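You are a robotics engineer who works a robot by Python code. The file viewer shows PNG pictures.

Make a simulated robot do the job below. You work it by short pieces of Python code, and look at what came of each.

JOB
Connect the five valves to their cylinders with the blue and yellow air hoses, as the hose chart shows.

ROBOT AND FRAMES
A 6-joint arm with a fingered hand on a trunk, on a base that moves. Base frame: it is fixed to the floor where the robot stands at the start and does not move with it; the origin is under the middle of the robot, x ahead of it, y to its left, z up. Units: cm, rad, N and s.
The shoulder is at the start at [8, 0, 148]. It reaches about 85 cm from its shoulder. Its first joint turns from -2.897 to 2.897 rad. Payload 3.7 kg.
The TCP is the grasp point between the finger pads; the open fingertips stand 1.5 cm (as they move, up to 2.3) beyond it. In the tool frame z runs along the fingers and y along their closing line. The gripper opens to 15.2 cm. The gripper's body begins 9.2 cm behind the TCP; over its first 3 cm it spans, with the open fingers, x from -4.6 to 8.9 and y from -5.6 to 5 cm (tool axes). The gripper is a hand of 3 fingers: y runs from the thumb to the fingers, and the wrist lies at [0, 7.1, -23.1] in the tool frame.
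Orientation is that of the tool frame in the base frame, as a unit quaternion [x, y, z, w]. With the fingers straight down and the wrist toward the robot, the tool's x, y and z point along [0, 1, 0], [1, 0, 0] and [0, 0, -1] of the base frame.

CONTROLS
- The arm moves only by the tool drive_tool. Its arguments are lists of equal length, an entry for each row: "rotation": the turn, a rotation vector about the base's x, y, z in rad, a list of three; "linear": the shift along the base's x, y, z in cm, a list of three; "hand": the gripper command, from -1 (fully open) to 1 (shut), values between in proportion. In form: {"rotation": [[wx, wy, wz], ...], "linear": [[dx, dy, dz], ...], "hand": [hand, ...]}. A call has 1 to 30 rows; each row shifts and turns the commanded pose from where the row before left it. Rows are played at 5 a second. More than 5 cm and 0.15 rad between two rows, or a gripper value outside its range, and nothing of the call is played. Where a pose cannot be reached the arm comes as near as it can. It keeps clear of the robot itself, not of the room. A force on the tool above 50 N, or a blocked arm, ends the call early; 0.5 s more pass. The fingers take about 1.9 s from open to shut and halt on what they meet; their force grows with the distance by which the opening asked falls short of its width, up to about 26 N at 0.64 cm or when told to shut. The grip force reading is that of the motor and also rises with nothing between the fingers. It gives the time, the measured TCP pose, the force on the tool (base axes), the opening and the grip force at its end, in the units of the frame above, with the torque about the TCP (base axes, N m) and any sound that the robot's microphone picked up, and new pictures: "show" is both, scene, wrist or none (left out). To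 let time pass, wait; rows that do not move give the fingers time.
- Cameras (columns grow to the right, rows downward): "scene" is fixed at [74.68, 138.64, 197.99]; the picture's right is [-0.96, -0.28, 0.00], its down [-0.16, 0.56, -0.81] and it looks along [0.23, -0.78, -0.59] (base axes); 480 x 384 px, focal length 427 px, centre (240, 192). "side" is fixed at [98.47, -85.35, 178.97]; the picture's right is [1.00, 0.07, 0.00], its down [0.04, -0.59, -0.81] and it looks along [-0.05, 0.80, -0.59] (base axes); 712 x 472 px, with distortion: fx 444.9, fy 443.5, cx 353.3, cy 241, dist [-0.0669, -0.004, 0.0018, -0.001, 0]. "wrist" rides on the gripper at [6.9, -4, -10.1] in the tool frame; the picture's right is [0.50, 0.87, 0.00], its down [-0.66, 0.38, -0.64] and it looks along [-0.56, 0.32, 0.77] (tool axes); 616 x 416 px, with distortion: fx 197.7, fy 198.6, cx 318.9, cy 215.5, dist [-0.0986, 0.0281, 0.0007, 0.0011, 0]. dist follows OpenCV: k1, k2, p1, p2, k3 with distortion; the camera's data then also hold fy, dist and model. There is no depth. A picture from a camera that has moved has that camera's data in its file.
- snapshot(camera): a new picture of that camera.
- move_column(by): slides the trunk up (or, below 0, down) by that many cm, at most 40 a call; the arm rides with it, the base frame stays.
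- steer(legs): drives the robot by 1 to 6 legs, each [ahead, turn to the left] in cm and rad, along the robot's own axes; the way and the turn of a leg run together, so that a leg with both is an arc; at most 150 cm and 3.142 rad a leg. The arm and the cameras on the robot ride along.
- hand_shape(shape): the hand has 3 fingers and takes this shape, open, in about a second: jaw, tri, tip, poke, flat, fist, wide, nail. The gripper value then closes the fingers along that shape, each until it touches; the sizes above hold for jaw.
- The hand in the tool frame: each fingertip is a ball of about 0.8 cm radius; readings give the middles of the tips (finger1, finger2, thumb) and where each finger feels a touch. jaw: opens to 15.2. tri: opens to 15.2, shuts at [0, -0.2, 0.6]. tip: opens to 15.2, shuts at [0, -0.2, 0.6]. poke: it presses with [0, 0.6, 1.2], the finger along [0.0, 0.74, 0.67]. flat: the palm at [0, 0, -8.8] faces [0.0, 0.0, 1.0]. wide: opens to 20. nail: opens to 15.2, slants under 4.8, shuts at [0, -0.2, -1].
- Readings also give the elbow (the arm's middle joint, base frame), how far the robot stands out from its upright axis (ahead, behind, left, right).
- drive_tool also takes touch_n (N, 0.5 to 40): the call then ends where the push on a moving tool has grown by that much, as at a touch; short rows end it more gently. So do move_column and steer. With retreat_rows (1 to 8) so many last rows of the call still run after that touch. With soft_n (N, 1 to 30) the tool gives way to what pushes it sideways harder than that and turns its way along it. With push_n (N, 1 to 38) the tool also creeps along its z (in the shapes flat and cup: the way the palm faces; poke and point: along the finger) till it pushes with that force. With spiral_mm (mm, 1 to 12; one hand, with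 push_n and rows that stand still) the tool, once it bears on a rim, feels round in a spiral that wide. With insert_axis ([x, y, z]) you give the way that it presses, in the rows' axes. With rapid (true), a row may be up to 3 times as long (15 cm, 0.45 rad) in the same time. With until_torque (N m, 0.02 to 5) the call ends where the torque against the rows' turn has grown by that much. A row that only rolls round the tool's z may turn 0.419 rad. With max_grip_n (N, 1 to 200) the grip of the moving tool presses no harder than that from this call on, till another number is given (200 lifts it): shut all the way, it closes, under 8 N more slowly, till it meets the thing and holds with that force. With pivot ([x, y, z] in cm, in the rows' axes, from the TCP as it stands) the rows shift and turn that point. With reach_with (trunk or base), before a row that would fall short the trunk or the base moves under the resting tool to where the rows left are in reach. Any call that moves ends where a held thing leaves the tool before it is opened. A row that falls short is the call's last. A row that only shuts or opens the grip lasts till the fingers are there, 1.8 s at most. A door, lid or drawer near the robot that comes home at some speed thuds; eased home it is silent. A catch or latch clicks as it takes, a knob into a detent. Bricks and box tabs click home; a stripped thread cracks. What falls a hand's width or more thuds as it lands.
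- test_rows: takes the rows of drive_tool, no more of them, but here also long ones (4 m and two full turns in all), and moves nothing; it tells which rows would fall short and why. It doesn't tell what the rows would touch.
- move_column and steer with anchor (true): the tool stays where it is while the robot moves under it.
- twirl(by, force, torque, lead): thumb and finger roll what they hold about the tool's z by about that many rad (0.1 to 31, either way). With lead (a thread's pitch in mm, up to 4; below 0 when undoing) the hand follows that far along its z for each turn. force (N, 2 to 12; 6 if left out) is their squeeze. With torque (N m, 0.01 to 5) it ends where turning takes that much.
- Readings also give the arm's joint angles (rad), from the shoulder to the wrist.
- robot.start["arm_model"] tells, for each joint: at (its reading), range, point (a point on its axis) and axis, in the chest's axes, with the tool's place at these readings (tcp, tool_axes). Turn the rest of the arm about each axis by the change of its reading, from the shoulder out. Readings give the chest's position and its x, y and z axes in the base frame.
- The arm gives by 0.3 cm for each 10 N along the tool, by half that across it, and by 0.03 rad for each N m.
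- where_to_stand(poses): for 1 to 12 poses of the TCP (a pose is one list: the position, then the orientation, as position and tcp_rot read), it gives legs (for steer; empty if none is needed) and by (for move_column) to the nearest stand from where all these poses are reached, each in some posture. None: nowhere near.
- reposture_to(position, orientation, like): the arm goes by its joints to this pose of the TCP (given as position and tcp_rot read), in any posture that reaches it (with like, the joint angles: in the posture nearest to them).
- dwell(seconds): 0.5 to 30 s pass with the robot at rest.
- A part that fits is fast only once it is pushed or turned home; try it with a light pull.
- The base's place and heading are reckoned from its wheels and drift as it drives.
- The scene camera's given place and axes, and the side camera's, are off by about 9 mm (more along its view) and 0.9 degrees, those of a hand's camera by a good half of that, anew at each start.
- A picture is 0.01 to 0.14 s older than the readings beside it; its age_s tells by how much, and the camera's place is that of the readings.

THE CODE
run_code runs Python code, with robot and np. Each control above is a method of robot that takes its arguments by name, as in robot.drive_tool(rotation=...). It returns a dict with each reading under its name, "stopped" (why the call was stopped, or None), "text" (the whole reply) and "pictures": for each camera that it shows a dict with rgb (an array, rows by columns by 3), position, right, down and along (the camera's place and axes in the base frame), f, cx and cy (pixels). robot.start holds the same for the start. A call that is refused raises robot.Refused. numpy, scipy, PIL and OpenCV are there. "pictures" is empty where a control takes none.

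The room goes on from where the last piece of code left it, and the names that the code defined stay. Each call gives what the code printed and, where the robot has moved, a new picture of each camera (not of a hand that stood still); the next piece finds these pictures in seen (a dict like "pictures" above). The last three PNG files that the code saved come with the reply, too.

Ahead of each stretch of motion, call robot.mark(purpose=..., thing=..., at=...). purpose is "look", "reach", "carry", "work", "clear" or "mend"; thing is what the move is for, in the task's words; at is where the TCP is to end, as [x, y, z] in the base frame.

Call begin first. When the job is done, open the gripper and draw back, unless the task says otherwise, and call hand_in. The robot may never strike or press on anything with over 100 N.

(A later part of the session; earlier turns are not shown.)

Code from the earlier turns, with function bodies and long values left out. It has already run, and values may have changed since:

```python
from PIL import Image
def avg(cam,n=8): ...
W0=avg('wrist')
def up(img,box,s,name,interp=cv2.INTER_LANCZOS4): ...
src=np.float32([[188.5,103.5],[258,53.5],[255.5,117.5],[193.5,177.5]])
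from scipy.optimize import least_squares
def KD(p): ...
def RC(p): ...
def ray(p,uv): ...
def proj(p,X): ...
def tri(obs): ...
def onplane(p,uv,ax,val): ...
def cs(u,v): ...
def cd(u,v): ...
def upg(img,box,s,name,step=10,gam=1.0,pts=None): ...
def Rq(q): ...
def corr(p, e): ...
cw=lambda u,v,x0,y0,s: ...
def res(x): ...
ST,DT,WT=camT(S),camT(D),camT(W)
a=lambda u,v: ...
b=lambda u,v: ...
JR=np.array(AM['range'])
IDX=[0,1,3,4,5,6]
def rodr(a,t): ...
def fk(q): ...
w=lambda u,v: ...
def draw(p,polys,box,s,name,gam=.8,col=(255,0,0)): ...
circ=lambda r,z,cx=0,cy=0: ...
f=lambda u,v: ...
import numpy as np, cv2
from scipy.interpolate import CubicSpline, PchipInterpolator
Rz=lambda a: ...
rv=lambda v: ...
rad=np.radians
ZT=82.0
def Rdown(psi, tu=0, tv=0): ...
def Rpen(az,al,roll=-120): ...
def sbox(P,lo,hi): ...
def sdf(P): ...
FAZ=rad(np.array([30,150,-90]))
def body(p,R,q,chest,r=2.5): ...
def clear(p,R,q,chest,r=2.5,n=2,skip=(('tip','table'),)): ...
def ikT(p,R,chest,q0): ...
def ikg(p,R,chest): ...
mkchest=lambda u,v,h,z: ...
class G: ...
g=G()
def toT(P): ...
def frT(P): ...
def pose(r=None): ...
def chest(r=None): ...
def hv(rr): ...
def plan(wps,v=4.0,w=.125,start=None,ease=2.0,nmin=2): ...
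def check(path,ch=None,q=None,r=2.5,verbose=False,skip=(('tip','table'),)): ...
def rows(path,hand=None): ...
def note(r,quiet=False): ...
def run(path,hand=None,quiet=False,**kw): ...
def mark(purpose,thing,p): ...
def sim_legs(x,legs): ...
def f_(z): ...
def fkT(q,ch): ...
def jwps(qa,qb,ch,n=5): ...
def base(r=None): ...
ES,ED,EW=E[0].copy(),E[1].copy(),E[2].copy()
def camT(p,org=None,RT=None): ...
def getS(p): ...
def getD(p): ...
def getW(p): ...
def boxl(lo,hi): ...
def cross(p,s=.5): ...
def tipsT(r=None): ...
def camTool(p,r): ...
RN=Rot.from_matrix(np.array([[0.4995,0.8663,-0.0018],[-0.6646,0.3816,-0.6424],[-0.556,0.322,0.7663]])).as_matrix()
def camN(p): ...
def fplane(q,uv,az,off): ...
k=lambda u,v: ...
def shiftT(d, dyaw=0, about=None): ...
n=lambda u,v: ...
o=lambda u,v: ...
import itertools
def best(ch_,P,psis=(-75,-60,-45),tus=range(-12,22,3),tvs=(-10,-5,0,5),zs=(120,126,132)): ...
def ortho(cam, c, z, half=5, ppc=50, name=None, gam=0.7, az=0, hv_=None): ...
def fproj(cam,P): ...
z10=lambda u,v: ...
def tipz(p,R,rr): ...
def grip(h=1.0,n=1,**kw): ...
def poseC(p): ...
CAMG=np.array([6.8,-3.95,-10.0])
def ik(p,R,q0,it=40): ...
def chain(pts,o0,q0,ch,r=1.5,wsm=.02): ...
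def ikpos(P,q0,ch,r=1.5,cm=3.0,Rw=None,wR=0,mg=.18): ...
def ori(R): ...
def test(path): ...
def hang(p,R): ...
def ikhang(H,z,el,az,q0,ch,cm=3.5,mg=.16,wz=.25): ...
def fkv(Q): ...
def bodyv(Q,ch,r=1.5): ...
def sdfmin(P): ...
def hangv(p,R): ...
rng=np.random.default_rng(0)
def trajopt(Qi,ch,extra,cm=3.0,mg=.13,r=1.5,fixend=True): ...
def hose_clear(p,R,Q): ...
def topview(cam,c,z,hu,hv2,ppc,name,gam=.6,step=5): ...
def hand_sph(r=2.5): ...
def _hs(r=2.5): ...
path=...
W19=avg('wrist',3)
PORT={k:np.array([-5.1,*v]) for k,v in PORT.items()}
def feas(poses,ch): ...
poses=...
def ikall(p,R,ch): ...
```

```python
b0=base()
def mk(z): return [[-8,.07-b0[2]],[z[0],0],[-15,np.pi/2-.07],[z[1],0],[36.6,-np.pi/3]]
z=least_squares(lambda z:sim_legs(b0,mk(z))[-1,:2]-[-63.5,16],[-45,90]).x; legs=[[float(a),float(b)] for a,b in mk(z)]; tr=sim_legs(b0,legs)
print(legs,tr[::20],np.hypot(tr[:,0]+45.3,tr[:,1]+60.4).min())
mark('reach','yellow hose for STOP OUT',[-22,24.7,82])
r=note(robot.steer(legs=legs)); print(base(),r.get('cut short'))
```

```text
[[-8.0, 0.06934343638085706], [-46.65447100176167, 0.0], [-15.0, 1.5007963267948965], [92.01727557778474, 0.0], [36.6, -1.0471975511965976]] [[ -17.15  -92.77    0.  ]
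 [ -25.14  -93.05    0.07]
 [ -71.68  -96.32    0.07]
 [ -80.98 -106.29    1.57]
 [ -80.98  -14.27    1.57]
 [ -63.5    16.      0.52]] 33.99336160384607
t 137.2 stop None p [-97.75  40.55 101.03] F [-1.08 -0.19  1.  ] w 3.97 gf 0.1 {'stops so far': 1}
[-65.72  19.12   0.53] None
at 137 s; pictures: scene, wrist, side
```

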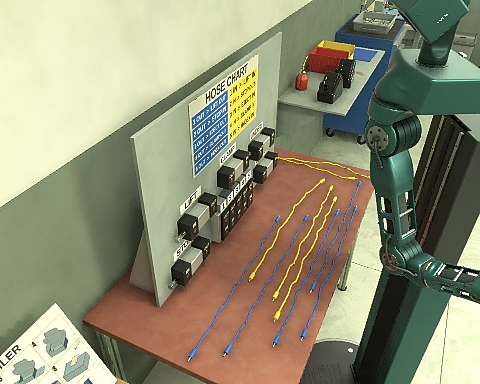

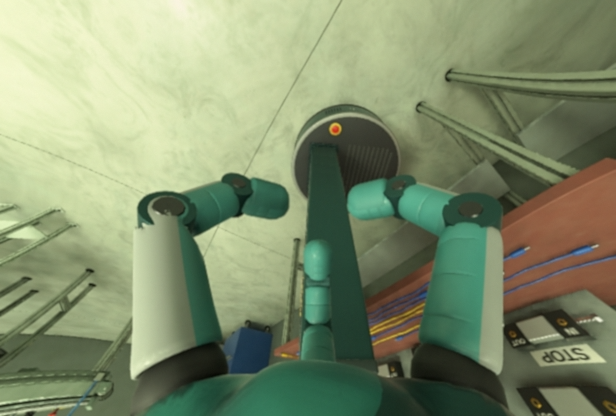

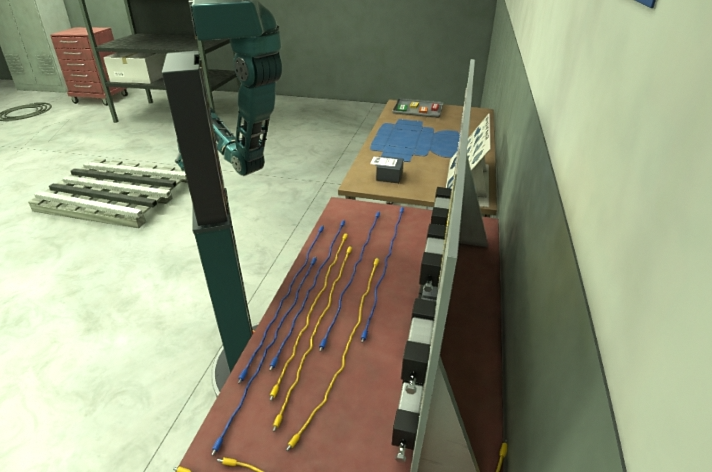

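```python
W20=avg('wrist',3); w20=getW(W20)
for nm,uv,z,true in(('B4L',(516,253),82.7,(-27.56,54.73)),('B5L',(582,249.5),82.7,(-18.78,60.74)),('leg',(450,75),0,(-45.3,60.3)),('legR',(297,240),0,(-45.3,-60.4))): print(nm,onplane(w20,uv,2,z),true)
print('STOP IN',onplane(w20,(562,322),0,-5.1),'STOP OUT',onplane(w20,(514,332),0,-5.1))
# hand mask in the wrist picture (nail shape, about 4 cm open)
MASK=np.zeros((416,616),np.uint8)
for poly in([(128,380),(132,200),(160,188),(232,168),(292,184),(290,222),(215,238),(228,350)],[(408,350),(420,238),(345,222),(345,182),(402,170),(475,188),(505,205),(505,380)],[(298,365),(300,236),(335,236),(338,365)],[(120,416),(130,370),(300,356),(340,356),(505,370),(515,416)]): cv2.fillPoly(MASK,[np.array(poly)],1)
def camAt(p,R):
    q=dict(W20); q['position']=np.array(p)+R@CAMG; q['right'],q['down'],q['along']=RN@R.T; return corr(q,EW)
def vis(cam,P):
    P=np.atleast_2d(P);uv=fproj(cam,P);X=(P-cam['position'])@RC(cam).T
    ok=(uv[:,0]>8)&(uv[:,0]<608)&(uv[:,1]>8)&(uv[:,1]<408)&(X[:,2]>1)
    return ok&(MASK[np.clip(uv[:,1],0,415).astype(int),np.clip(uv[:,0],0,615).astype(int)]==0)
chartP=np.array([[0,v,z] for v in np.linspace(-19,19,9) for z in np.linspace(118,138,5)]); print(onplane(ST,src.astype(float),0,0))
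ch=chest(); PP=np.array(list(PORT.values())); out=[]
for u,v,z,az,al,roll in itertools.product((-26,-32),(5,15,25),(115,122),(-20,0,20),(70,85,100),(-120,-90,-60)):
    R=Rpen(az,al,roll);cam=camAt([u,v,z],R);out.append((vis(cam,chartP).mean()*2+vis(cam,PP).mean(),u,v,z,az,al,roll))
out.sort(reverse=True)
for o in out[:12]: print(o,ikall(o[1:4],Rpen(*o[4:]),ch))
```

```text
B4L [-41.19  46.41  82.7 ] (-27.56, 54.73)
B5L [-28.91  56.51  82.7 ] (-18.78, 60.74)
leg [-46.52  81.02  -0.  ] (-45.3, 60.3)
legR [-46.6  -58.78   0.  ] (-45.3, -60.4)
STOP IN [-5.1  41.23 89.65] STOP OUT [-5.1  28.68 89.18]
[[  0.    24.43 144.47]
 [  0.   -26.35 144.1 ]
 [  0.   -26.12 117.59]
 [ -0.    24.32 118.37]]
(np.float64(2.6555555555555554), -32, 15, 122, -20, 100, -90) [array([ 1.69, -0.68,  0.  ,  2.36,  1.7 , -1.51, -0.01])]
(np.float64(2.65), -26, 25, 122, -20, 100, -60) []
(np.float64(2.6222222222222222), -32, 25, 122, -20, 70, -120) []
(np.float64(2.6055555555555556), -32, 25, 115, -20, 100, -90) [array([-0.26, -0.75,  0.  ,  2.1 , -2.24, -0.55, -2.57])]
(np.float64(2.6), -32, 15, 122, 0, 100, -60) [array([ 1.78, -0.44,  0.  ,  2.12,  2.09, -1.83,  0.57])]
(np.float64(2.6), -32, 5, 122, 20, 100, -60) []
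(np.float64(2.5555555555555554), -26, 25, 122, 0, 100, -60) [array([ 0.91, -0.55,  0.  ,  2.18,  2.07, -1.09,  0.11])]
(np.float64(2.55), -32, 5, 122, -20, 100, -60) [array([ 1.86, -0.39,  0.  ,  2.09,  2.04, -1.59,  0.46])]
(np.float64(2.5277777777777777), -32, 5, 122, 0, 100, -90) []
(np.float64(2.522222222222222), -32, 25, 122, -20, 100, -90) [array([-0.25, -0.8 ,  0.  ,  2.38, -1.85, -0.44, -3.  ])]
(np.float64(2.511111111111111), -26, 25, 122, -20, 85, -90) [array([ 0.19, -0.59,  0.  ,  2.56,  0.03, -0.46,  1.6 ])]
(np.float64(2.5), -26, 15, 122, 0, 100, -60) [array([ 1.46, -0.36,  0.  ,  2.07,  2.04, -1.53,  0.44])]
at 137 s; pictures: none, as the robot has not moved
```

```python
shiftT([1.4,-1.5]); c,Rc=chest(); ch133=(np.r_[c[:2],133.0],Rc)
chartP=np.array([[0,v,z] for v in np.linspace(-25,24,11) for z in np.linspace(118,139,5)])
qpick=ikall([-22,24.7,88],Rpen(90,0,30),ch133)[0]; print(qpick)
Q=rng.uniform([-.2,-.1,0,1.2,-1,-1.85,.3],[1.3,1.3,0,2.4,2.2,-.4,2.8],(6000,7)); p_,R_,P_,s_=bodyv(Q,ch133,2.8); cl=(sdfmin(P_)-s_).min(1)
out=[]
for i in np.where((cl>8)&(R_[:,0,2]>.5))[0]:
    cam=camAt(p_[i],R_[i]); a_,b_=vis(cam,chartP).mean(),vis(cam,PP).mean(); out.append((2*a_+b_-.12*np.linalg.norm(Q[i]-qpick),a_,b_,i))
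out.sort(reverse=True)
for sc,a_,b_,i in out[:8]: print(round(sc,2),round(a_,2),b_,Q[i],p_[i],R_[i][:,2],camAt(p_[i],R_[i])['position'])
```

```text
[ 0.62  0.14  0.    2.01  0.64 -1.77  2.25]
2.36 0.91 0.75 [-0.05  0.43  0.    2.36 -0.7  -1.43  1.57] [-11.57  25.9  126.26] [ 0.69 -0.72  0.05] [-14.68  37.   131.47]
2.09 0.8 0.7 [ 0.04  0.2   0.    2.35 -0.81 -1.15  1.91] [-13.46  20.38 120.75] [ 0.6  -0.8   0.04] [-16.09  31.11 126.92]
2.06 0.93 0.45 [ 0.1   0.23  0.    2.33 -0.83 -0.57  2.59] [-10.23  24.51 127.35] [ 0.8  -0.59  0.1 ] [-19.76  29.5  134.02]
2.01 0.91 0.4 [-0.2   0.26  0.    2.37 -0.6  -0.88  2.18] [-12.54  37.51 124.42] [ 0.92 -0.38 -0.01] [-21.26  42.13 132.34]
1.74 0.8 0.4 [-0.19  0.16  0.    2.25 -0.89 -0.58  2.54] [-12.27  36.97 122.66] [ 0.91 -0.4   0.09] [-22.    41.04 129.66]
1.7 0.71 0.5 [-0.11  0.21  0.    2.33 -0.91 -1.33  1.95] [-15.62  24.   117.54] [ 0.59 -0.81 -0.05] [-17.29  34.6  124.24]
1.68 0.69 0.5 [ 0.94  0.03  0.    2.38  1.26 -0.72  1.14] [-11.56  10.65 122.57] [ 0.95 -0.3   0.12] [-21.93  13.72 129.14]
1.66 0.67 0.55 [-0.17  0.54  0.    2.29 -0.95 -1.19  2.51] [-11.85  30.81 127.93] [ 0.73 -0.64 -0.25] [-18.36  34.97 137.95]
at 137 s; pictures: none, as the robot has not moved
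```

```python
ch=chest()
Q=rng.uniform([-.2,-.15,0,1.5,-1.6,-1.85,.3],[1.6,.9,0,2.4,2.2,-.35,2.8],(12000,7)); p_,R_,P_,s_=bodyv(Q,ch,2.8); cl=(sdfmin(P_)-s_).min(1)
out=[]
for i in np.where((cl>10)&(R_[:,0,2]>.5))[0]:
    cam=camAt(p_[i],R_[i]); a_,b_=vis(cam,chartP).mean(),vis(cam,PP).mean(); out.append((2*a_+b_-.12*np.linalg.norm(Q[i]-qpick),a_,b_,i))
out.sort(reverse=True)
for sc,a_,b_,i in out[:8]: print(i,round(sc,2),round(a_,2),b_,Q[i],p_[i],R_[i][:,2],camAt(p_[i],R_[i])['position'])
```

```text
9010 2.1 0.73 0.85 [ 0.06  0.05  0.    2.38 -0.64 -1.68  1.44] [-18.3   18.07 122.22] [ 0.6  -0.79 -0.15] [-17.9   30.37 125.18]
1249 2.1 0.89 0.55 [-0.05  0.04  0.    1.73 -0.9  -1.78  1.39] [-20.07  18.54 108.12] [ 0.51 -0.86  0.01] [-19.44  30.39 103.73]
3638 2.08 0.78 0.75 [ 1.58 -0.04  0.    2.24  1.96 -1.24  1.33] [-21.57   3.7  130.75] [ 1.   -0.01 -0.02] [-31.33   0.85 138.29]
7627 2.06 0.76 0.7 [-0.09  0.04  0.    2.22 -0.35 -1.51  1.75] [-16.62  30.68 113.75] [ 0.73 -0.54 -0.43] [-18.41  41.01 120.83]
953 2.06 0.8 0.7 [-0.17 -0.15  0.    2.22 -0.63 -0.52  2.24] [-15.5   36.43 122.94] [ 0.96 -0.29 -0.03] [-23.93  42.06 130.51]
1966 2.03 0.95 0.3 [ 1.44  0.89  0.    2.01  1.37 -1.85  2.01] [-13.62  -5.31 140.92] [ 0.77 -0.13 -0.62] [-16.3   -3.46 153.15]
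7535 2.02 0.6 1.0 [-0.15  0.2   0.    2.32 -0.54 -1.79  2.  ] [-19.27  29.14 119.14] [ 0.53 -0.67 -0.52] [-17.93  38.25 127.82]
1990 2.02 0.82 0.65 [-0.13 -0.05  0.    1.7  -1.13 -1.42  1.33] [-16.34  23.63 111.17] [ 0.76 -0.58  0.27] [-19.    33.83 104.18]
at 137 s; pictures: none, as the robot has not moved
```

```python
best_=[]
for u,v,z,az,al,roll in itertools.product((-20,-24),(4,9),(120,124,128),(-8,0,8),(88,96),(-60,-45,-75)):
    R=Rpen(az,al,roll);cam=camAt([u,v,z],R);sc=2*vis(cam,chartP).mean()+vis(cam,PP).mean()
    if sc>2.3:
        q,e=ikT([u,v,z],R,ch,[1.5,-.1,0,2.2,1.96,-1.3,1.2])
        if e<.05 and np.minimum(q-JR[:,0],JR[:,1]-q)[IDX].min()>.12: best_.append((sc,q[1],u,v,z,az,al,roll,q))
best_.sort(key=lambda t:-t[0]-.5*min(t[1]+.15,0))
for b in best_[:5]: print(b)
qlook=best_[0][-1]; q0=np.array(g.r['joint angles'])
Qi=np.linspace(q0,qlook,18); Qs,cst=trajopt(Qi,ch,lambda p,R,Q:20*np.maximum(0,-.1-Q[:,1]),cm=8,r=2.8); p,R,P,s=bodyv(Qs,ch,2.8)
path=plan(list(zip(p[1:],R[1:])),v=4.7,w=.145); check(path,r=2.8); test(path); print(p[::3])
```

```text
(np.float64(2.590909090909091), np.float64(-0.003175402581622421), -24, 4, 124, 8, 96, -60, array([ 1.68, -0.  ,  0.  ,  1.89,  2.09, -1.77,  0.8 ]))
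(np.float64(2.5045454545454544), np.float64(-0.0669259070617664), -24, 9, 128, 8, 88, -60, array([ 1.62, -0.07,  0.  ,  2.25,  1.98, -1.62,  1.1 ]))
(np.float64(2.5), np.float64(-0.2287348756108976), -24, 9, 124, 0, 96, -60, array([ 1.58, -0.23,  0.  ,  2.11,  2.  , -1.56,  0.69]))
(np.float64(2.459090909090909), np.float64(-0.08274498564860432), -24, 4, 128, 0, 88, -45, array([ 1.68, -0.08,  0.  ,  2.2 ,  2.  , -1.43,  1.22]))
(np.float64(2.45), np.float64(-0.0971331790079112), -24, 4, 124, 0, 96, -60, array([ 1.67, -0.1 ,  0.  ,  1.99,  2.03, -1.64,  0.73]))
rows 29 ikerr 0.00 dq 0.17 jmargin 0.24 q_end [ 1.68 -0.    0.    1.89  2.09 -1.77  0.8 ] [(13.1, 'fing', 'LIFT', 21), (13.7, 'tip', 'LIFT', 22), (15.3, 'fing', 'CLAMP', 24)]
every row is in reach
[[-96.25  39.14 101.01]
 [-79.1   52.62  98.71]
 [-60.06  57.57  99.38]
 [-41.07  54.07 102.75]
 [-25.44  41.1  108.88]
 [-19.42  19.75 117.43]]
at 137 s; pictures: scene, wrist, side
```

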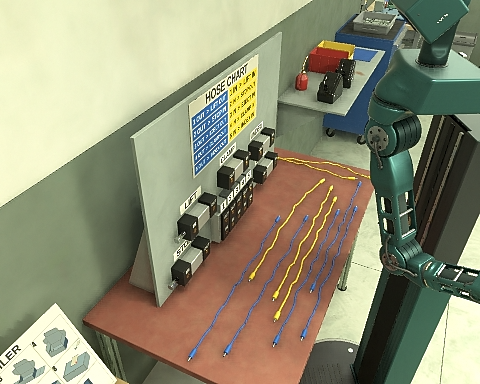

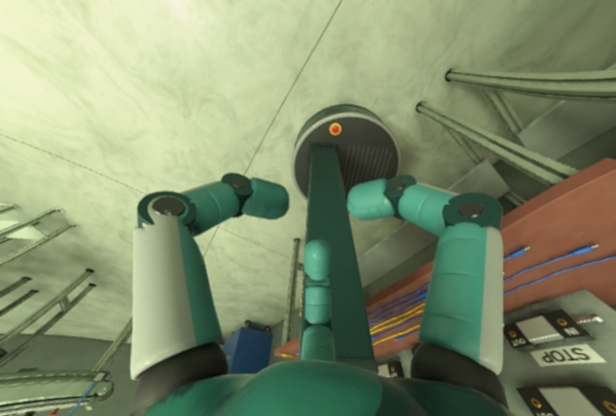

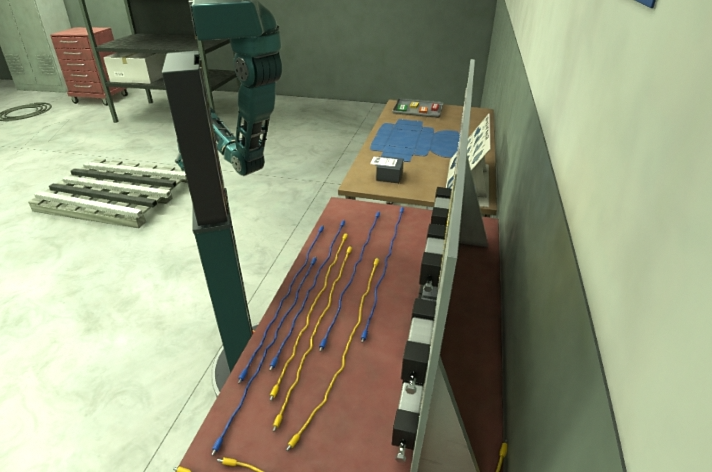

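```python
VIEWS=[]
def view(n=3,tag=''):
    W=avg('wrist',n); VIEWS.append(dict(W=W,r=g.r,org=g.org.copy(),RT=g.RT.copy(),stand=g.stand,tag=tag,obs={})); return getW(W)
g.stand=0
mark('look','hose chart',[-24,4,124])
run(plan(list(zip(p[1:15],R[1:15])),v=4.7,w=.145)); wa=view(4)
run(plan(list(zip(p[15:],R[15:])),v=4.5,w=.14)); wb=view(6)
def front(cam,c,hv2,hz,ppc,u=-5.1,gam=.8):
    a=np.linspace(hz,-hz,int(2*hz*ppc)+1);b=np.linspace(hv2,-hv2,int(2*hv2*ppc)+1);A,B=np.meshgrid(a,b,indexing='ij')
    uv=fproj(cam,np.stack([np.full_like(A,u),c[0]+B,c[1]+A],-1)).astype(np.float32)
    return cv2.remap((255*(cam['rgb']/255.)**gam).astype(np.uint8),uv[...,0],uv[...,1],cv2.INTER_CUBIC)
Image.fromarray(front(wb,[0,131],28,16,20,u=0,gam=1)).save('a.png')
def portmap(cam,name,c=(0,98),hv2=48,hz=17,ppc=14):
    im=front(cam,c,hv2,hz,ppc).copy()
    for k,P in PORT.items(): cv2.drawMarker(im,(int((c[0]+hv2-P[1])*ppc),int((c[1]+hz-P[2])*ppc)),(255,0,0),cv2.MARKER_CROSS,7,1)
    if name: Image.fromarray(im).save(name)
    return im
Image.fromarray(np.vstack([portmap(wa,None),portmap(wb,None)])).save('b.png')
```

```text
t 142.4 stop None p [-19.79  27.44 114.46] F [ 0.54 -0.21 -0.7 ] w 3.97 gf 0.1 {"joints allow a turn about the tool's z of": [1.745, -0.524], 'stops so far': 1}
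   off target [ 0.12 -0.07  0.1 ] ang 0.004
t 144.4 stop None p [-24.01   4.31 123.96] F [0.2  0.03 0.  ] w 3.97 gf 0.1 {"joints allow a turn about the tool's z of": [2.094, -3.665], 'stops so far': 1}
   off target [-0.01  0.31 -0.04] ang 0.006
at 144 s; pictures: scene, wrist, side, a.png, b.png
```

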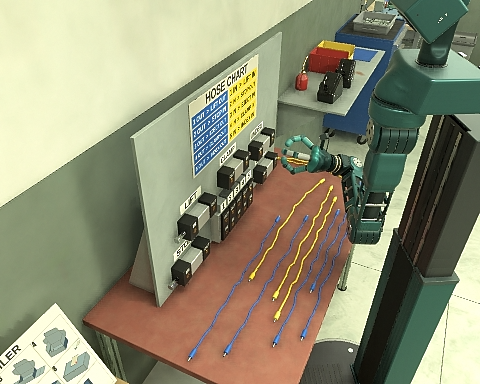

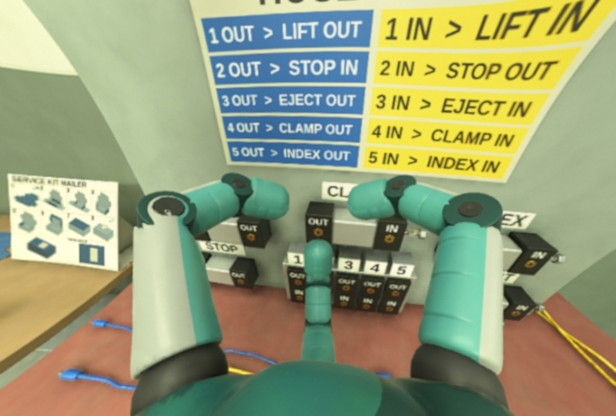

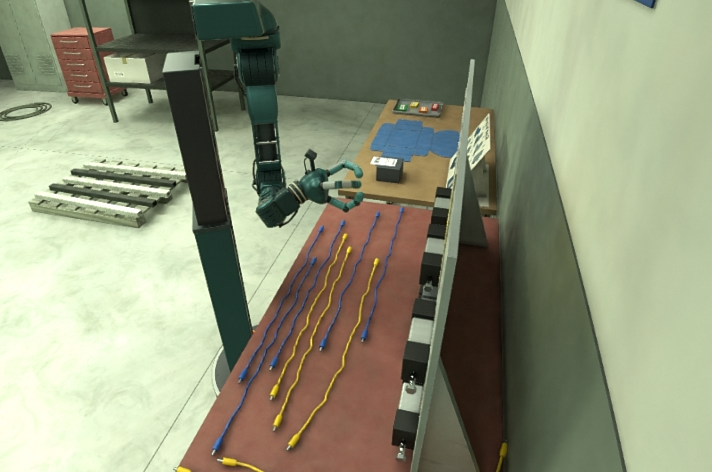

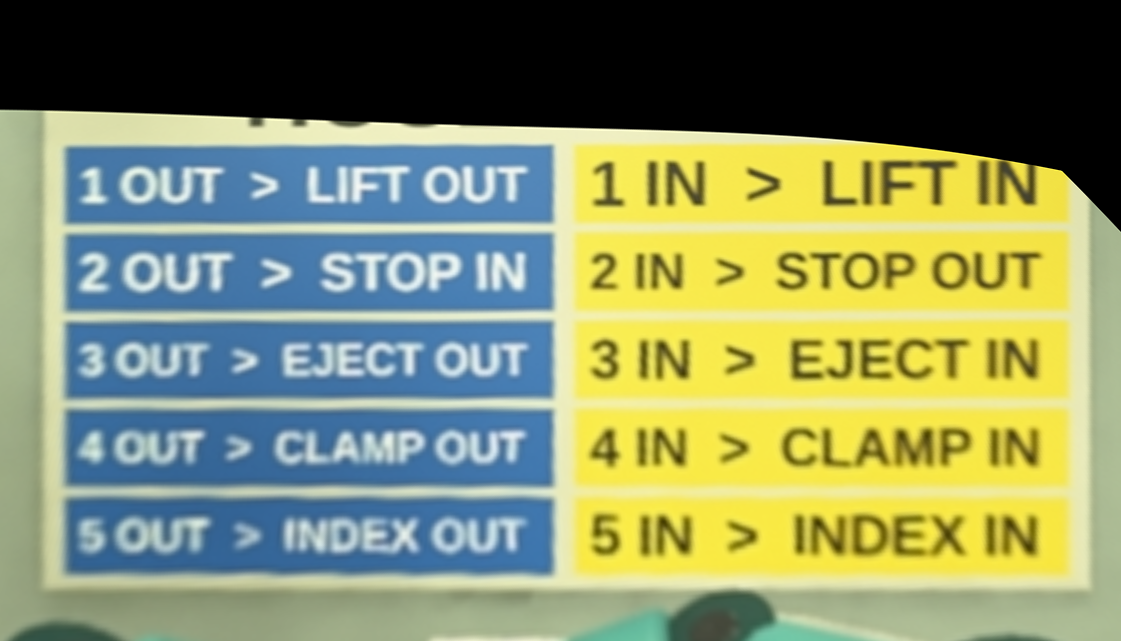

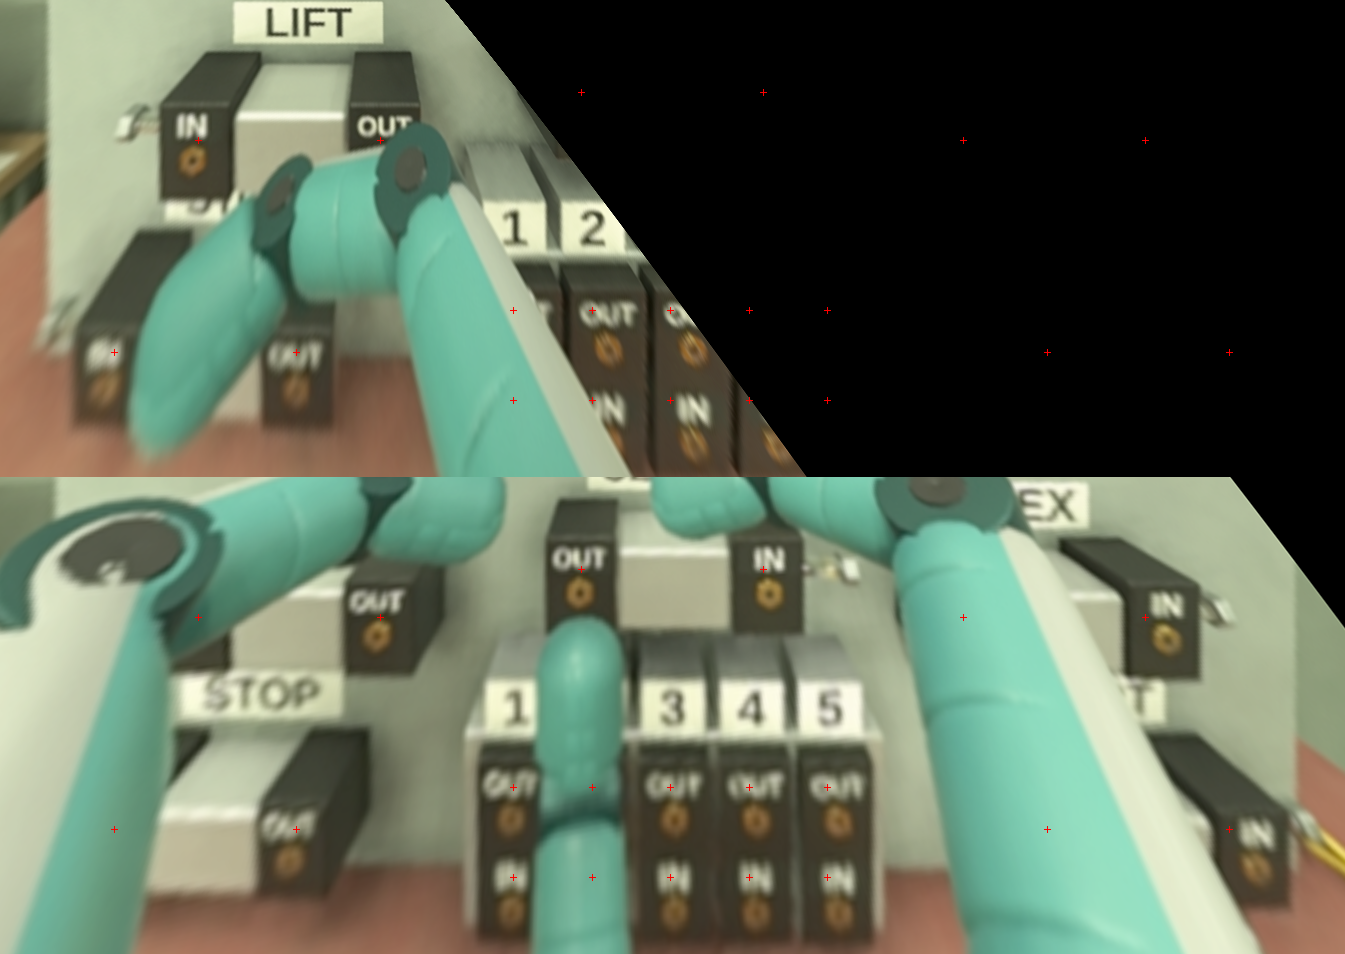

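```python
from scipy.signal import fftconvolve
def patch(cam,P,half=2.0,ppc=20):
    a=np.linspace(half,-half,int(2*half*ppc)+1);A,B=np.meshgrid(a,a,indexing='ij')
    uv=fproj(cam,np.stack([np.full_like(A,P[0]),P[1]+B,P[2]+A],-1)).astype(np.float32)
    return cv2.remap(cam['rgb'],uv[...,0],uv[...,1],cv2.INTER_CUBIC),uv
def detect(cam,P,search=1.0,ppc=20):
    half=search+1.3; im,uv=patch(cam,P,half,ppc); f=im.astype(np.float32)
    o=np.clip((f[...,0]-f[...,2])/(f.sum(2)+60),0,None)*np.clip((f[...,0]-f[...,1])/(f.sum(2)+60)*30+.3,0,1)
    a=np.arange(-26,27)/ppc;r=np.hypot(*np.meshgrid(a,a)); T=np.exp(-((r-.58)/.25)**2).astype(np.float32)
    m=cv2.matchTemplate(o.astype(np.float32),T,cv2.TM_CCOEFF_NORMED); y,x=np.unravel_index(m.argmax(),m.shape)
    if not(0<x<m.shape[1]-1 and 0<y<m.shape[0]-1): return None,0,im
    dx=(m[y,x-1]-m[y,x+1])/(2*(m[y,x-1]-2*m[y,x]+m[y,x+1]));dy=(m[y-1,x]-m[y+1,x])/(2*(m[y-1,x]-2*m[y,x]+m[y+1,x]))
    X=np.array([P[0],P[1]+half-(x+dx+26)/ppc,P[2]+half-(y+dy+26)/ppc])
    im=im.copy();cv2.drawMarker(im,(int(round(x+dx+26)),int(round(y+dy+26))),(255,0,0),cv2.MARKER_CROSS,9,1)
    return X,float(m[y,x]),im
g.filled=set()
def vcam(V): return camT(corr(V['W'],EW),*STANDS[V['stand']])
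STANDS={0:(g.org.copy(),g.RT.copy())}
def find(V,search=1.0,thr=.72,du=0,show=None):
    cam=vcam(V);V['obs']={};ims=[]
    for k,P in PORT.items():
        if k in g.filled: continue
        P=P+[du,0,0];uv=fproj(cam,P);d=P-cam['position']
        if not(6<uv[0]<610 and 6<uv[1]<410) or d@cam['along']<1 or d[0]/np.linalg.norm(d)<.4: continue
        X,s,im=detect(cam,P,search)
        if s>thr: V['obs'][k]=fproj(cam,X); cv2.putText(im,'%s %.2f'%(k,s),(1,10),0,.33,(255,255,255)); ims.append(cv2.resize(im,(100,100)))
    if show is not None: show.append(np.hstack(ims+[np.zeros((100,100,3),np.uint8)]*(16-len(ims))))
    return list(V['obs'])
sh=[]
for V in VIEWS: print(find(V,1.3,du=-1.4,show=sh))
Image.fromarray(np.vstack(sh)).save('a.png')
```

```text
['LIFT IN']
[]
at 144 s; pictures: a.png
```

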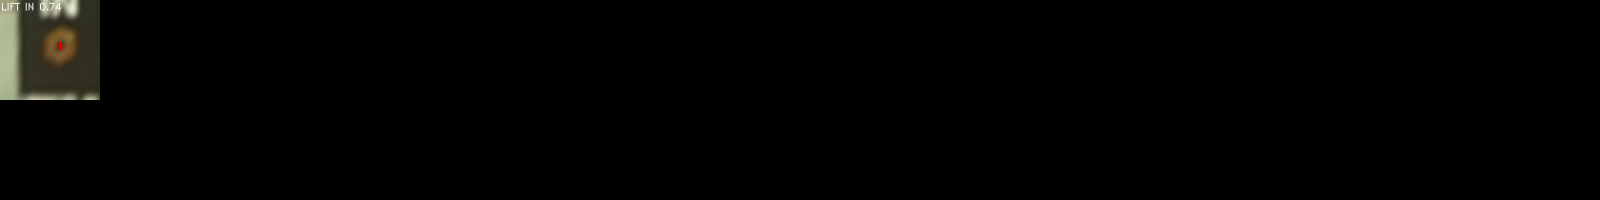

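```python
def detect(cam,P,search=1.0,ppc=20):
    half=search+1.3; im,uv=patch(cam,P,half,ppc); f=im.astype(np.float32)
    o=np.clip((f[...,0]-f[...,2])/(f.sum(2)*.5+150),0,None)*np.clip((f[...,0]-f[...,1])/12+.2,0,1)
    a=np.arange(-26,27)/ppc;r=np.hypot(*np.meshgrid(a,a)); T=(1/(1+np.exp((r-.8)/.12))-.45*np.exp(-(r/.3)**2)).astype(np.float32)
    m=cv2.matchTemplate(o.astype(np.float32),T,cv2.TM_CCOEFF_NORMED); y,x=np.unravel_index(m.argmax(),m.shape)
    if not(0<x<m.shape[1]-1 and 0<y<m.shape[0]-1) or o[y+10:y+42,x+10:x+42].max()<.08: return None,0,im
    dx=(m[y,x-1]-m[y,x+1])/(2*(m[y,x-1]-2*m[y,x]+m[y,x+1]));dy=(m[y-1,x]-m[y+1,x])/(2*(m[y-1,x]-2*m[y,x]+m[y+1,x]))
    X=np.array([P[0],P[1]+half-(x+dx+26)/ppc,P[2]+half-(y+dy+26)/ppc])
    im=im.copy();cv2.drawMarker(im,(int(round(x+dx+26)),int(round(y+dy+26))),(255,0,0),cv2.MARKER_CROSS,9,1)
    return X,float(m[y,x]),im
sh=[]
for V in VIEWS: print(find(V,1.3,thr=.8,du=-1.4,show=sh))
Image.fromarray(np.vstack(sh)).save('a.png')
```

```text
['2OUT', 'LIFT IN', 'STOP OUT']
['3IN', '4IN', '5IN', '1OUT', '3OUT', '4OUT', '5OUT', 'LIFT OUT', 'STOP OUT', 'CLAMP OUT', 'CLAMP IN', 'INDEX IN', 'EJECT IN']
at 144 s; pictures: a.png
```

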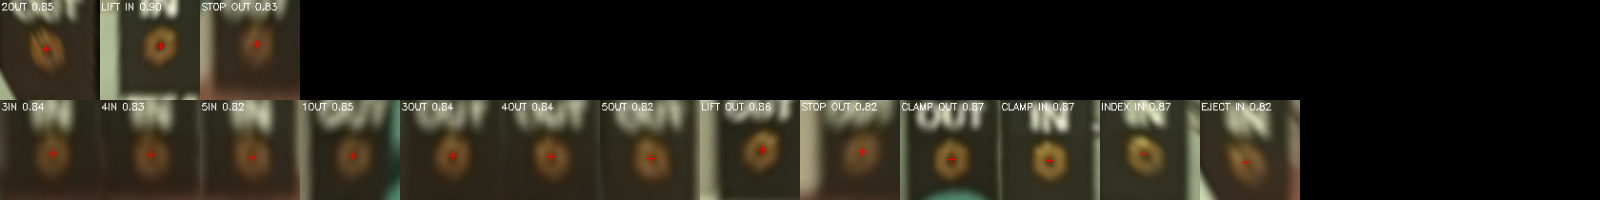

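```python
TIPOBS=[([7.3,4.2,.6],(454,146)),([-7.3,4.2,.6],(317.3,278)),([0,-8.45,.6],(184,144)),([2.46,1.42,.6],(359,186)),([-2.48,1.44,.6],(317.3,240)),([0,-2.88,.6],(277,185))]
def ports(x):
    dv,zi,zo,uc,h=x[:5];P={}
    for i in range(5): P['%dIN'%(i+1)]=np.array([-5.1,.1+(2-i)*dv,zi]);P['%dOUT'%(i+1)]=np.array([-5.1,.1+(2-i)*dv,zo])
    for j,(k,s) in enumerate((('LIFT',1),('STOP',1),('CLAMP',-1),('INDEX',-1),('EJECT',-1))):
        v,z=x[5+2*j:7+2*j];P[k+' IN']=np.array([uc,v+s*h,z]);P[k+' OUT']=np.array([uc,v-s*h,z])
    return P
XP0=np.array([5.6,86.4,92.8,-5.1,6.5,27.3,105,33.3,89.8,0,108.4,-27.3,105,-33.3,89.8]); XP=XP0.copy()
def standT(s0,d):
    org,RT=s0;RT2=RT@Rz(-d[2]);b=np.array([-5.,0,0])@RT.T+org;return b-(np.array([-5.,0,0])+[d[0],d[1],0])@RT2.T,RT2
def camTool0():
    q=dict(W0);q['position']=CAMG.copy();q['right'],q['down'],q['along']=RN;return q
def BA(verbose=True,last=40):
    global EW,XP,PORT
    Vs=[V for V in VIEWS if V['obs']][-last:];ss=sorted({V['stand'] for V in Vs});ns=len(ss)
    def parts(x):
        P=ports(x[6:21]);out=[]
        for i,V in enumerate(Vs):
            j=ss.index(V['stand']);st_=standT(STANDS[V['stand']],x[21+3*j:24+3*j]);e=x[21+3*ns+6*i:27+3*ns+6*i]
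            cam=camT(corr(V['W'],x[:6]+e),*st_);ks=list(V['obs'])
            out.append((fproj(cam,np.array([P[k] for k in ks]))-np.array([V['obs'][k] for k in ks])))
        return out
    def f(x):
        r=[o.ravel()/.45 for o in parts(x)];ct=corr(camTool0(),x[:6])
        r+=[((fproj(ct,np.array([t[0] for t in TIPOBS]))-np.array([t[1] for t in TIPOBS]))/2).ravel(),x[:3]/.008,x[3:6]/.3,(x[6:21]-XP0)/np.r_[.1,.6,.6,.3,.3,[.7]*10]]
        r+=[(x[21+3*ns:].reshape(-1,6)/[.0012,.0012,.0012,.06,.06,.06]).ravel(),(x[21:21+3*ns].reshape(-1,3)/[3,3,.03]).ravel(),[(x[12]-x[18])/.1,(x[14]-x[20])/.1]]
        return np.concatenate(r)
    s=least_squares(f,np.r_[EW,XP,np.zeros(3*ns+6*len(Vs))],loss='soft_l1',f_scale=1.5,x_scale='jac');x=s.x
    o=parts(x);EW=x[:6];XP=x[6:21];PORT=ports(XP)
    for j,k in enumerate(ss): STANDS[k]=standT(STANDS[k],x[21+3*j:24+3*j])
    g.org,g.RT=STANDS[g.stand]
    if verbose:
        print('EW',EW[:3]*57.3,EW[3:],'XP',XP,'drift',x[21:21+3*ns],'rms',[round(float(np.sqrt((a**2).mean())),2) for a in o][-8:])
        print('view shifts',x[21+3*ns:].reshape(-1,6)[-3:,3:].round(2).tolist())
BA()
for V in VIEWS: print(find(V,.6,thr=.78))
BA(); print(base())
```

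```text
EW [-0.12 -0.16  0.23] [ 0.01 -0.13  0.23] XP [  5.59  85.91  92.22  -5.08   6.47  26.87 104.75  33.    89.22   0.01 107.73 -26.7  104.75 -32.69  89.22] drift [ 1.21 -0.46 -0.  ] rms [0.05, 0.09]
view shifts [[0.02, 0.01, -0.02], [-0.03, -0.02, -0.01]]
['2OUT', 'LIFT IN', 'STOP OUT']
['1OUT', '3IN', '3OUT', '4IN', '4OUT', '5IN', '5OUT', 'LIFT OUT', 'STOP OUT', 'CLAMP IN', 'CLAMP OUT', 'INDEX IN', 'EJECT IN']
EW [-0.12 -0.15  0.23] [ 0.01 -0.13  0.23] XP [  5.59  85.91  92.23  -5.08   6.47  26.86 104.76  33.    89.22   0.01 107.73 -26.71 104.75 -32.68  89.22] drift [-0.   -0.01 -0.  ] rms [0.05, 0.09]
view shifts [[0.02, 0.01, -0.02], [-0.03, -0.02, -0.01]]
[-63.07  17.16   0.52]
at 144 s; pictures: none, as the robot has not moved
```

```python
def goq(qg,ch=None,n=12,cm=3,r=2.8,v=4.5,w=.14,extra=None,via=(),q0=None):
    ch=ch or chest(); key=np.array([g.r['joint angles'] if q0 is None else q0,*via,qg],float)
    Qi=PchipInterpolator(np.arange(len(key)),key)(np.linspace(0,len(key)-1,n))
    ex=extra or (lambda p,R,Q:np.zeros(1))
    Qs,cst=trajopt(Qi,ch,lambda p,R,Q:np.r_[ex(p,R,Q),20*np.maximum(0,-.25-Q[:,1]),20*np.maximum(0,Q[:,5]+.25)],cm=cm,r=r); p,R,P,s=bodyv(Qs,ch,r)
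    return [(a,b) for a,b in zip(p[1:],R[1:])]
def colmask(im,col):
    f=im.astype(np.float32);R_,G_,B_=f[...,0],f[...,1],f[...,2];S=R_+G_+B_+30
    if col=='Y': return np.clip(((G_-B_)/S-.085)/.11,0,1)
    return np.clip(((B_-R_)/S+.08)/.26,0,1)
PL={'Y':(3.1,.735,.33),'B':(3.1,.735,.33)}
def fitplug(cam,c,az,col,name='a.png',sr=2.0,ar=30,z=None):
    L,rb,rh=PL[col];z=z or ZT+rb;ppc=20;half=sr+3.8;best=None
    x=np.arange(-70,71)/ppc;A,B=np.meshgrid(-x,-x,indexing='ij');sg=lambda t:1/(1+np.exp(np.clip(-t/.07,-30,30)))
    T=np.maximum(sg(L/2-abs(A))*sg(rb+.04-abs(B)),sg(rh-abs(B))*(A<0)).astype(np.float32)[25:125,42:99]
    for a in list(np.arange(az-ar,az+ar+.1,3))+[None]:
        if a is None: rng_=np.arange(best[1]-2,best[1]+2.1,1)
        else: rng_=[a]
        for a in rng_:
            m=cv2.matchTemplate(colmask(ortho(cam,c,z,half,ppc,gam=1,az=a),col),T,cv2.TM_CCOEFF_NORMED);y,x_=np.unravel_index(m.argmax(),m.shape)
            if best is None or m[y,x_]>best[0]:best=(m[y,x_],a,half-(y+45)/ppc,half-(x_+28)/ppc)
    s,a,da,db=best;P=np.array([c[0]+da*np.cos(rad(a))-db*np.sin(rad(a)),c[1]+da*np.sin(rad(a))+db*np.cos(rad(a)),z])
    im=ortho(cam,P,z,5,36,gam=.7,az=a).copy();cv2.rectangle(im,(int(180-rb*36),int(180-L*18)),(int(180+rb*36),int(180+L*18)),(255,0,255),1)
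    if name:Image.fromarray(im).save(name)
    print('plug',P,'az %.0f score %.2f'%(a,s));g.fit=s;return P,float(a)
ch=chest();dz=ch[0][2]-133.5
qg=ikall([-22.5,24.7,91+dz],Rpen(90,0,30),ch)[0]
wps=goq(qg,cm=5);path=plan(wps,v=4.5,w=.14);check(path,r=2.8)
if g.ok and test(path):
    mark('reach','yellow hose for STOP OUT',[-22,24.7,82]); run(path); note(robot.move_column(by=-round(dz,1)))
    cam=view(3); print(find(VIEWS[-1],.7,thr=.78)); BA(); cam=vcam(VIEWS[-1])
    Pp,azp=fitplug(cam,[-22.1,24.7],90,'Y')
```

```text
rows 16 ikerr 0.00 dq 0.14 jmargin 0.16 q_end [ 0.61  0.13  0.    2.13  0.65 -1.85  2.33] [(9.4, 'cam', 'LIFT', 16), (10.5, 'fing', 'CLAMP', 8), (10.7, 'fing', 'LIFT', 11)]
every row is in reach
t 148.1 stop None p [-22.48  24.59 104.89] F [ 0.64  0.41 -0.2 ] w 3.97 gf 0.1 {"joints allow a turn about the tool's z of": [0.698, -0.175], 'stops so far': 1}
   off target [ 0.02 -0.11 -0.06] ang 0.008
t 150.3 stop None p [-22.5   24.57  91.12] F [0.44 0.38 0.  ] w 3.97 gf 0.1 {'stops so far': 1}
[]
EW [-0.12 -0.15  0.23] [ 0.01 -0.13  0.23] XP [  5.59  85.91  92.23  -5.08   6.47  26.86 104.76  33.    89.22   0.01 107.73 -26.71 104.75 -32.68  89.22] drift [-0. -0. -0.] rms [0.05, 0.09]
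view shifts [[0.02, 0.01, -0.02], [-0.03, -0.02, -0.01]]
plug [-22.3   24.2   82.73] az 90 score 0.93
at 150 s; pictures: scene, wrist, side, a.png
```

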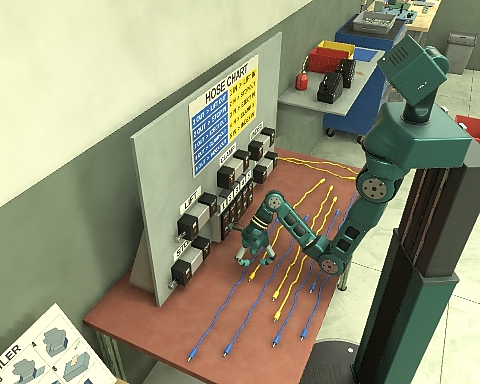

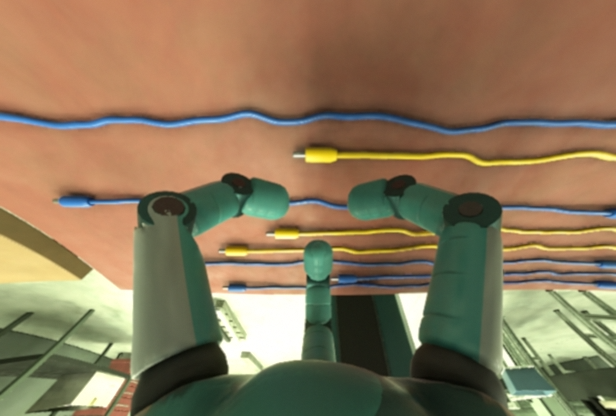

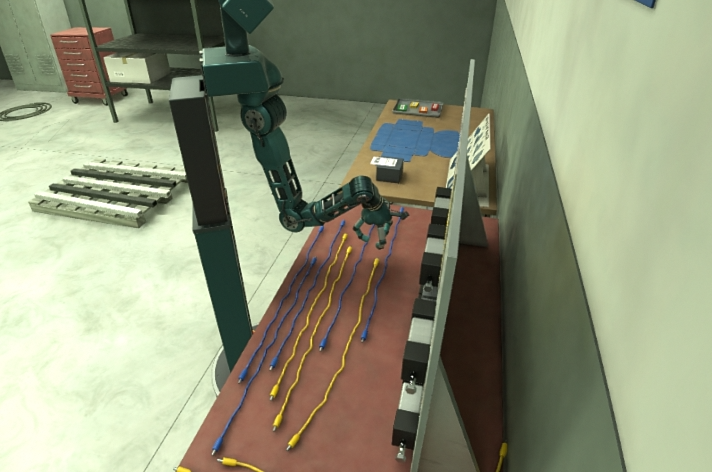

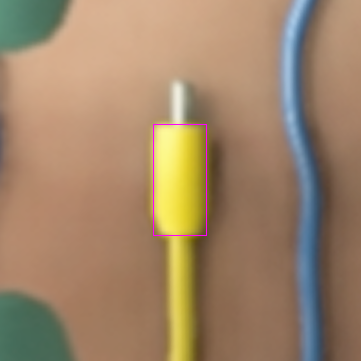

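```python
EF=np.array([[np.cos(a),np.sin(a),0] for a in FAZ])
HOPEN=1-2*4.0/15.2
def graspPose(P,az,roll,back=0.0):
    R=Rpen(az,0,roll);d=np.array([np.cos(rad(az)),np.sin(rad(az)),0]);e=EF@R.T;iS=np.argmin(abs(e@d))
    p=np.array(P)-.47*e[iS]-back*d;p[2]=ZT-.2;return p,R
def tipsinfo():
    t=np.array(g.r['fingertips']);print('   r',np.hypot(t[:,0],t[:,1]),'z',t[:,2],'touch',g.r.get('touch'))
def snap(name='a.png',box=(250,130,390,280),s=5):
    W=robot.snapshot(camera='wrist')['pictures']['wrist'];x0,y0,x1,y1=box
    im=cv2.resize((255*(W['rgb'][y0:y1,x0:x1]/255.)**.8).astype(np.uint8),None,fx=s,fy=s,interpolation=cv2.INTER_CUBIC)
    if name:Image.fromarray(im).save(name)
    return im
SK=(('tip','table'),('fing','table'))
def descend(P,az,roll,back=0):
    p,R=graspPose(P,az,roll,back);path=plan([(p+[0,0,2.5],R,3.2),(p,R,1.3)],ease=1.5);check(path,r=2.8,skip=SK)
    assert g.ok; run(path,hand=HOPEN,quiet=True)
    note(robot.drive_tool(rotation=[[0,0,0]]*2,linear=[[0,0,0]]*2,hand=[HOPEN]*2,push_n=3),quiet=True)
    r=note(robot.drive_tool(rotation=[[0,0,0]],linear=[[0,0,0]],hand=[1],push_n=3,max_grip_n=5));g.hand=1.0;tipsinfo()
def pivotWps(P,az,roll,steps):
    d=np.array([np.cos(rad(az)),np.sin(rad(az)),0]);p0,R0=pose();loc=(np.array(P)-p0)@R0;loc[2]=-1.0;out=[]
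    for h,al,fw in steps:
        R=Rpen(az,al,roll);c=np.array([P[0],P[1],ZT+h])+fw*d;out.append((c-R@loc,R,1.2))
    return out
descend(Pp,azp,30)
ims=[snap(None)]
mark('carry','yellow hose to STOP OUT',PORT['STOP OUT']-[1.5,0,0])
wp=pivotWps(Pp,azp,30,[(2.0,8,0),(3.8,35,.2),(5.8,68,.6)])
path=plan(wp[:2],w=.12,ease=1.5);check(path,r=1.8,skip=(('tip','table'),));run(path);tipsinfo();ims.append(snap(None))
Image.fromarray(np.hstack(ims)).save('a.png')
```

```text
rows 6 ikerr 0.00 dq 0.10 jmargin 0.19 q_end [ 0.63  0.04  0.    1.86  0.63 -1.57  2.1 ] [(6.4, 'cam', 'STOP', 4), (7.1, 'cam', 'LIFT', 0), (7.4, 'palm', 'table', 6)]
t 153.2 stop None p [-21.67  24.22  81.87] F [0.44 0.38 2.9 ] w 2.98 gf 0.1 {'touch': [None, [-1.91, 1.13, -0.24], [0.02, -2.14, -0.31]], "joints allow a turn about the tool's z of": [0.698, -0.698], 'stops so far': 1}
   r [2.19 2.15 2.27] z [-1.   -1.01 -0.96] touch [None, [-1.91, 1.13, -0.24], [0.02, -2.14, -0.31]]
rows 7 ikerr 0.00 dq 0.12 jmargin 0.30 q_end [ 0.97  0.12  0.    1.58  1.27 -1.7   1.98] [(0.9, 'fing', 'table', 0), (6.3, 'cam', 'STOP', 0), (7.3, 'cam', 'valves', 7)]
t 155.3 stop None p [-21.85  24.99  84.9 ] F [ 0.56 -0.92 -0.3 ] w 1.84 gf 4.8 {'touch': [[0.79, 0.91, -0.96], [-0.96, 0.53, -0.91], [-0.57, -1.39, -0.88]], "joints allow a turn about the tool's z of": [0.873, -0.524], 'stops so far': 1}
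   off target [-0.17  0.01 -0.09] ang 0.009
   r [1.56 1.73 1.71] z [-1.   -0.95 -1.11] touch [[0.79, 0.91, -0.96], [-0.96, 0.53, -0.91], [-0.57, -1.39, -0.88]]
at 155 s; pictures: scene, wrist, side, a.png
```

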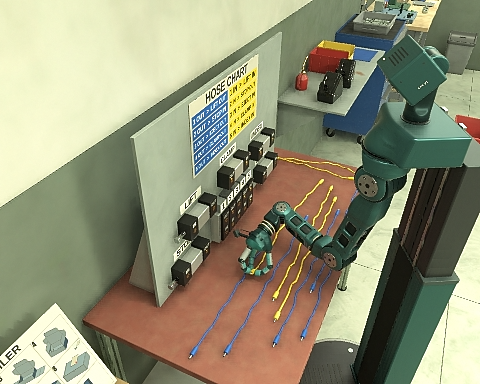

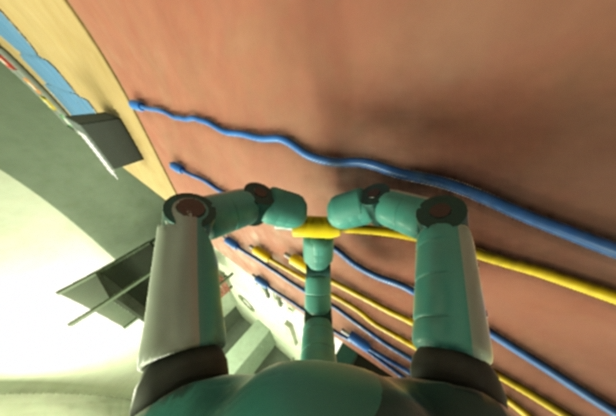

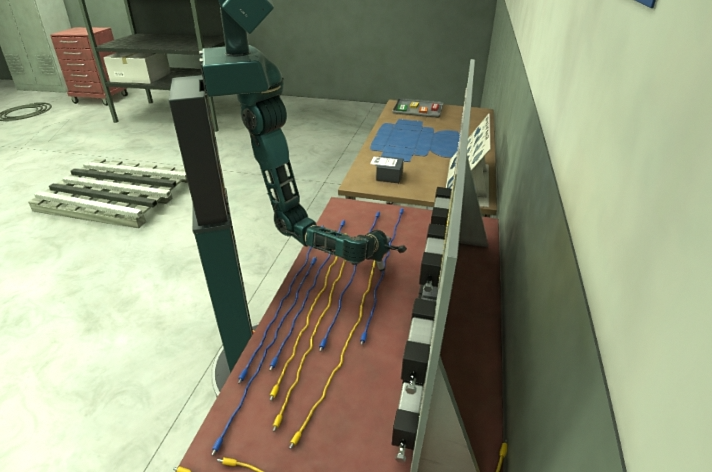

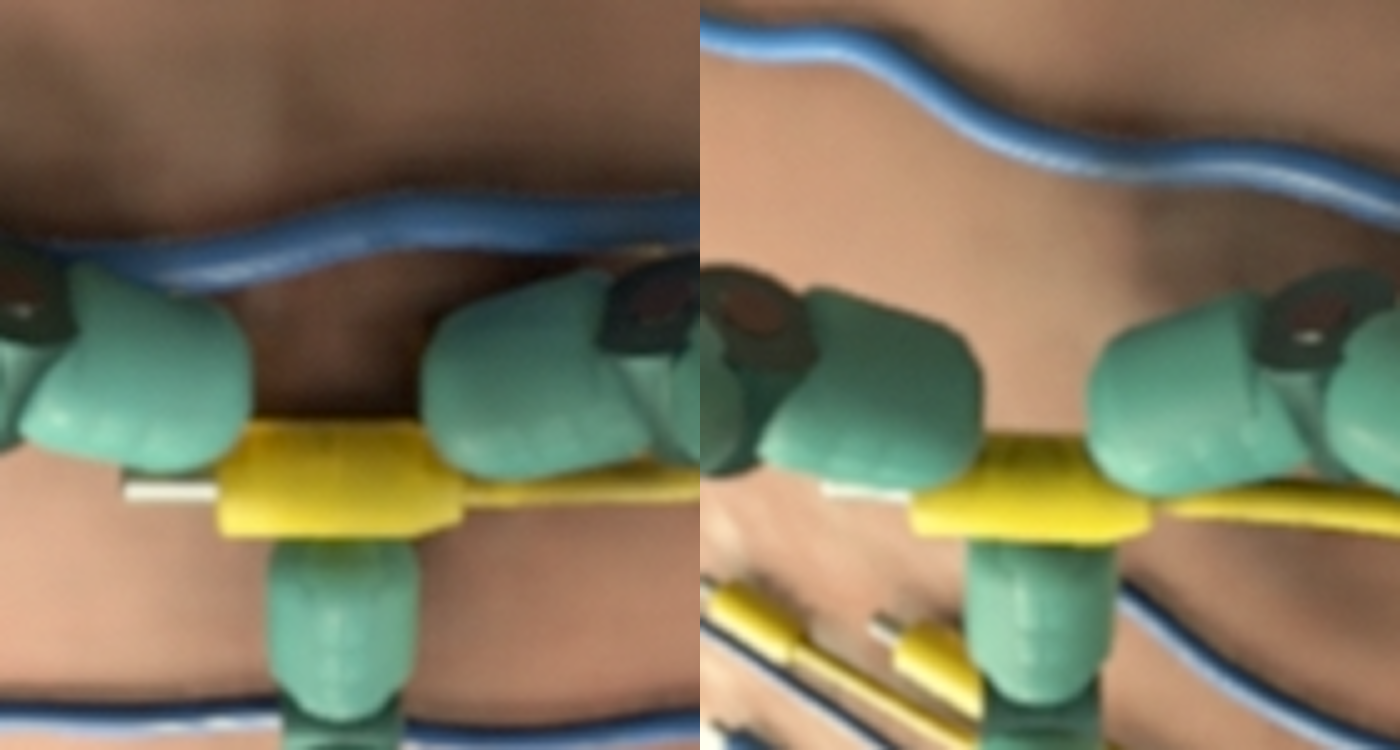

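```python
path=plan(wp[2:],w=.12,ease=1.5);check(path,r=1.7,skip=(('tip','table'),));run(path,max_grip_n=2.5);tipsinfo();ims=[snap(None)]
note(robot.dwell(seconds=.6));tipsinfo();ims.append(snap(None))
Image.fromarray(np.hstack(ims)).save('a.png')
```

```text
rows 7 ikerr 0.00 dq 0.13 jmargin 0.16 q_end [ 1.08  0.27  0.    0.99  1.73 -1.85  1.8 ] [(1.6, 'fing', 'table', 7), (3.8, 'wrist', 'table', 7), (5.1, 'fore', 'table', 7)]
t 157.2 stop stopped in row 7: the held thing left the tool; the commanded pose is now the measured one p [-21.62  25.69  87.2 ] F [ 0.48  0.18 -0.6 ] w 1.8 gf 2.6 {'touch': [[0.6, 0.69, -1.02], [-0.72, 0.7, -0.91], None], "joints allow a turn about the tool's z of": [1.047, -0.175], 'stops so far': 1, 'stopped in row 7': 'the held thing left the tool; the commanded pose is now the measured one'}
   off target [ 0.05 -0.04 -0.24] ang 0.026
   r [1.53 1.63 1.83] z [-1.16 -1.04 -1.15] touch [[0.6, 0.69, -1.02], [-0.72, 0.7, -0.91], None]
t 158.1 stop None p [-21.61  25.69  87.17] F [-0.12  0.69  0.1 ] w 1.8 gf 2.7 {'mean force': [0.02, -0.03, 0.07], 'touch': [[0.57, 0.67, -0.99], [-0.76, 0.72, -0.93], None], 'stops so far': 1}
   r [1.53 1.63 1.83] z [-1.16 -1.04 -1.15] touch [[0.57, 0.67, -0.99], [-0.76, 0.72, -0.93], None]
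at 158 s; pictures: scene, wrist, side, a.png
```

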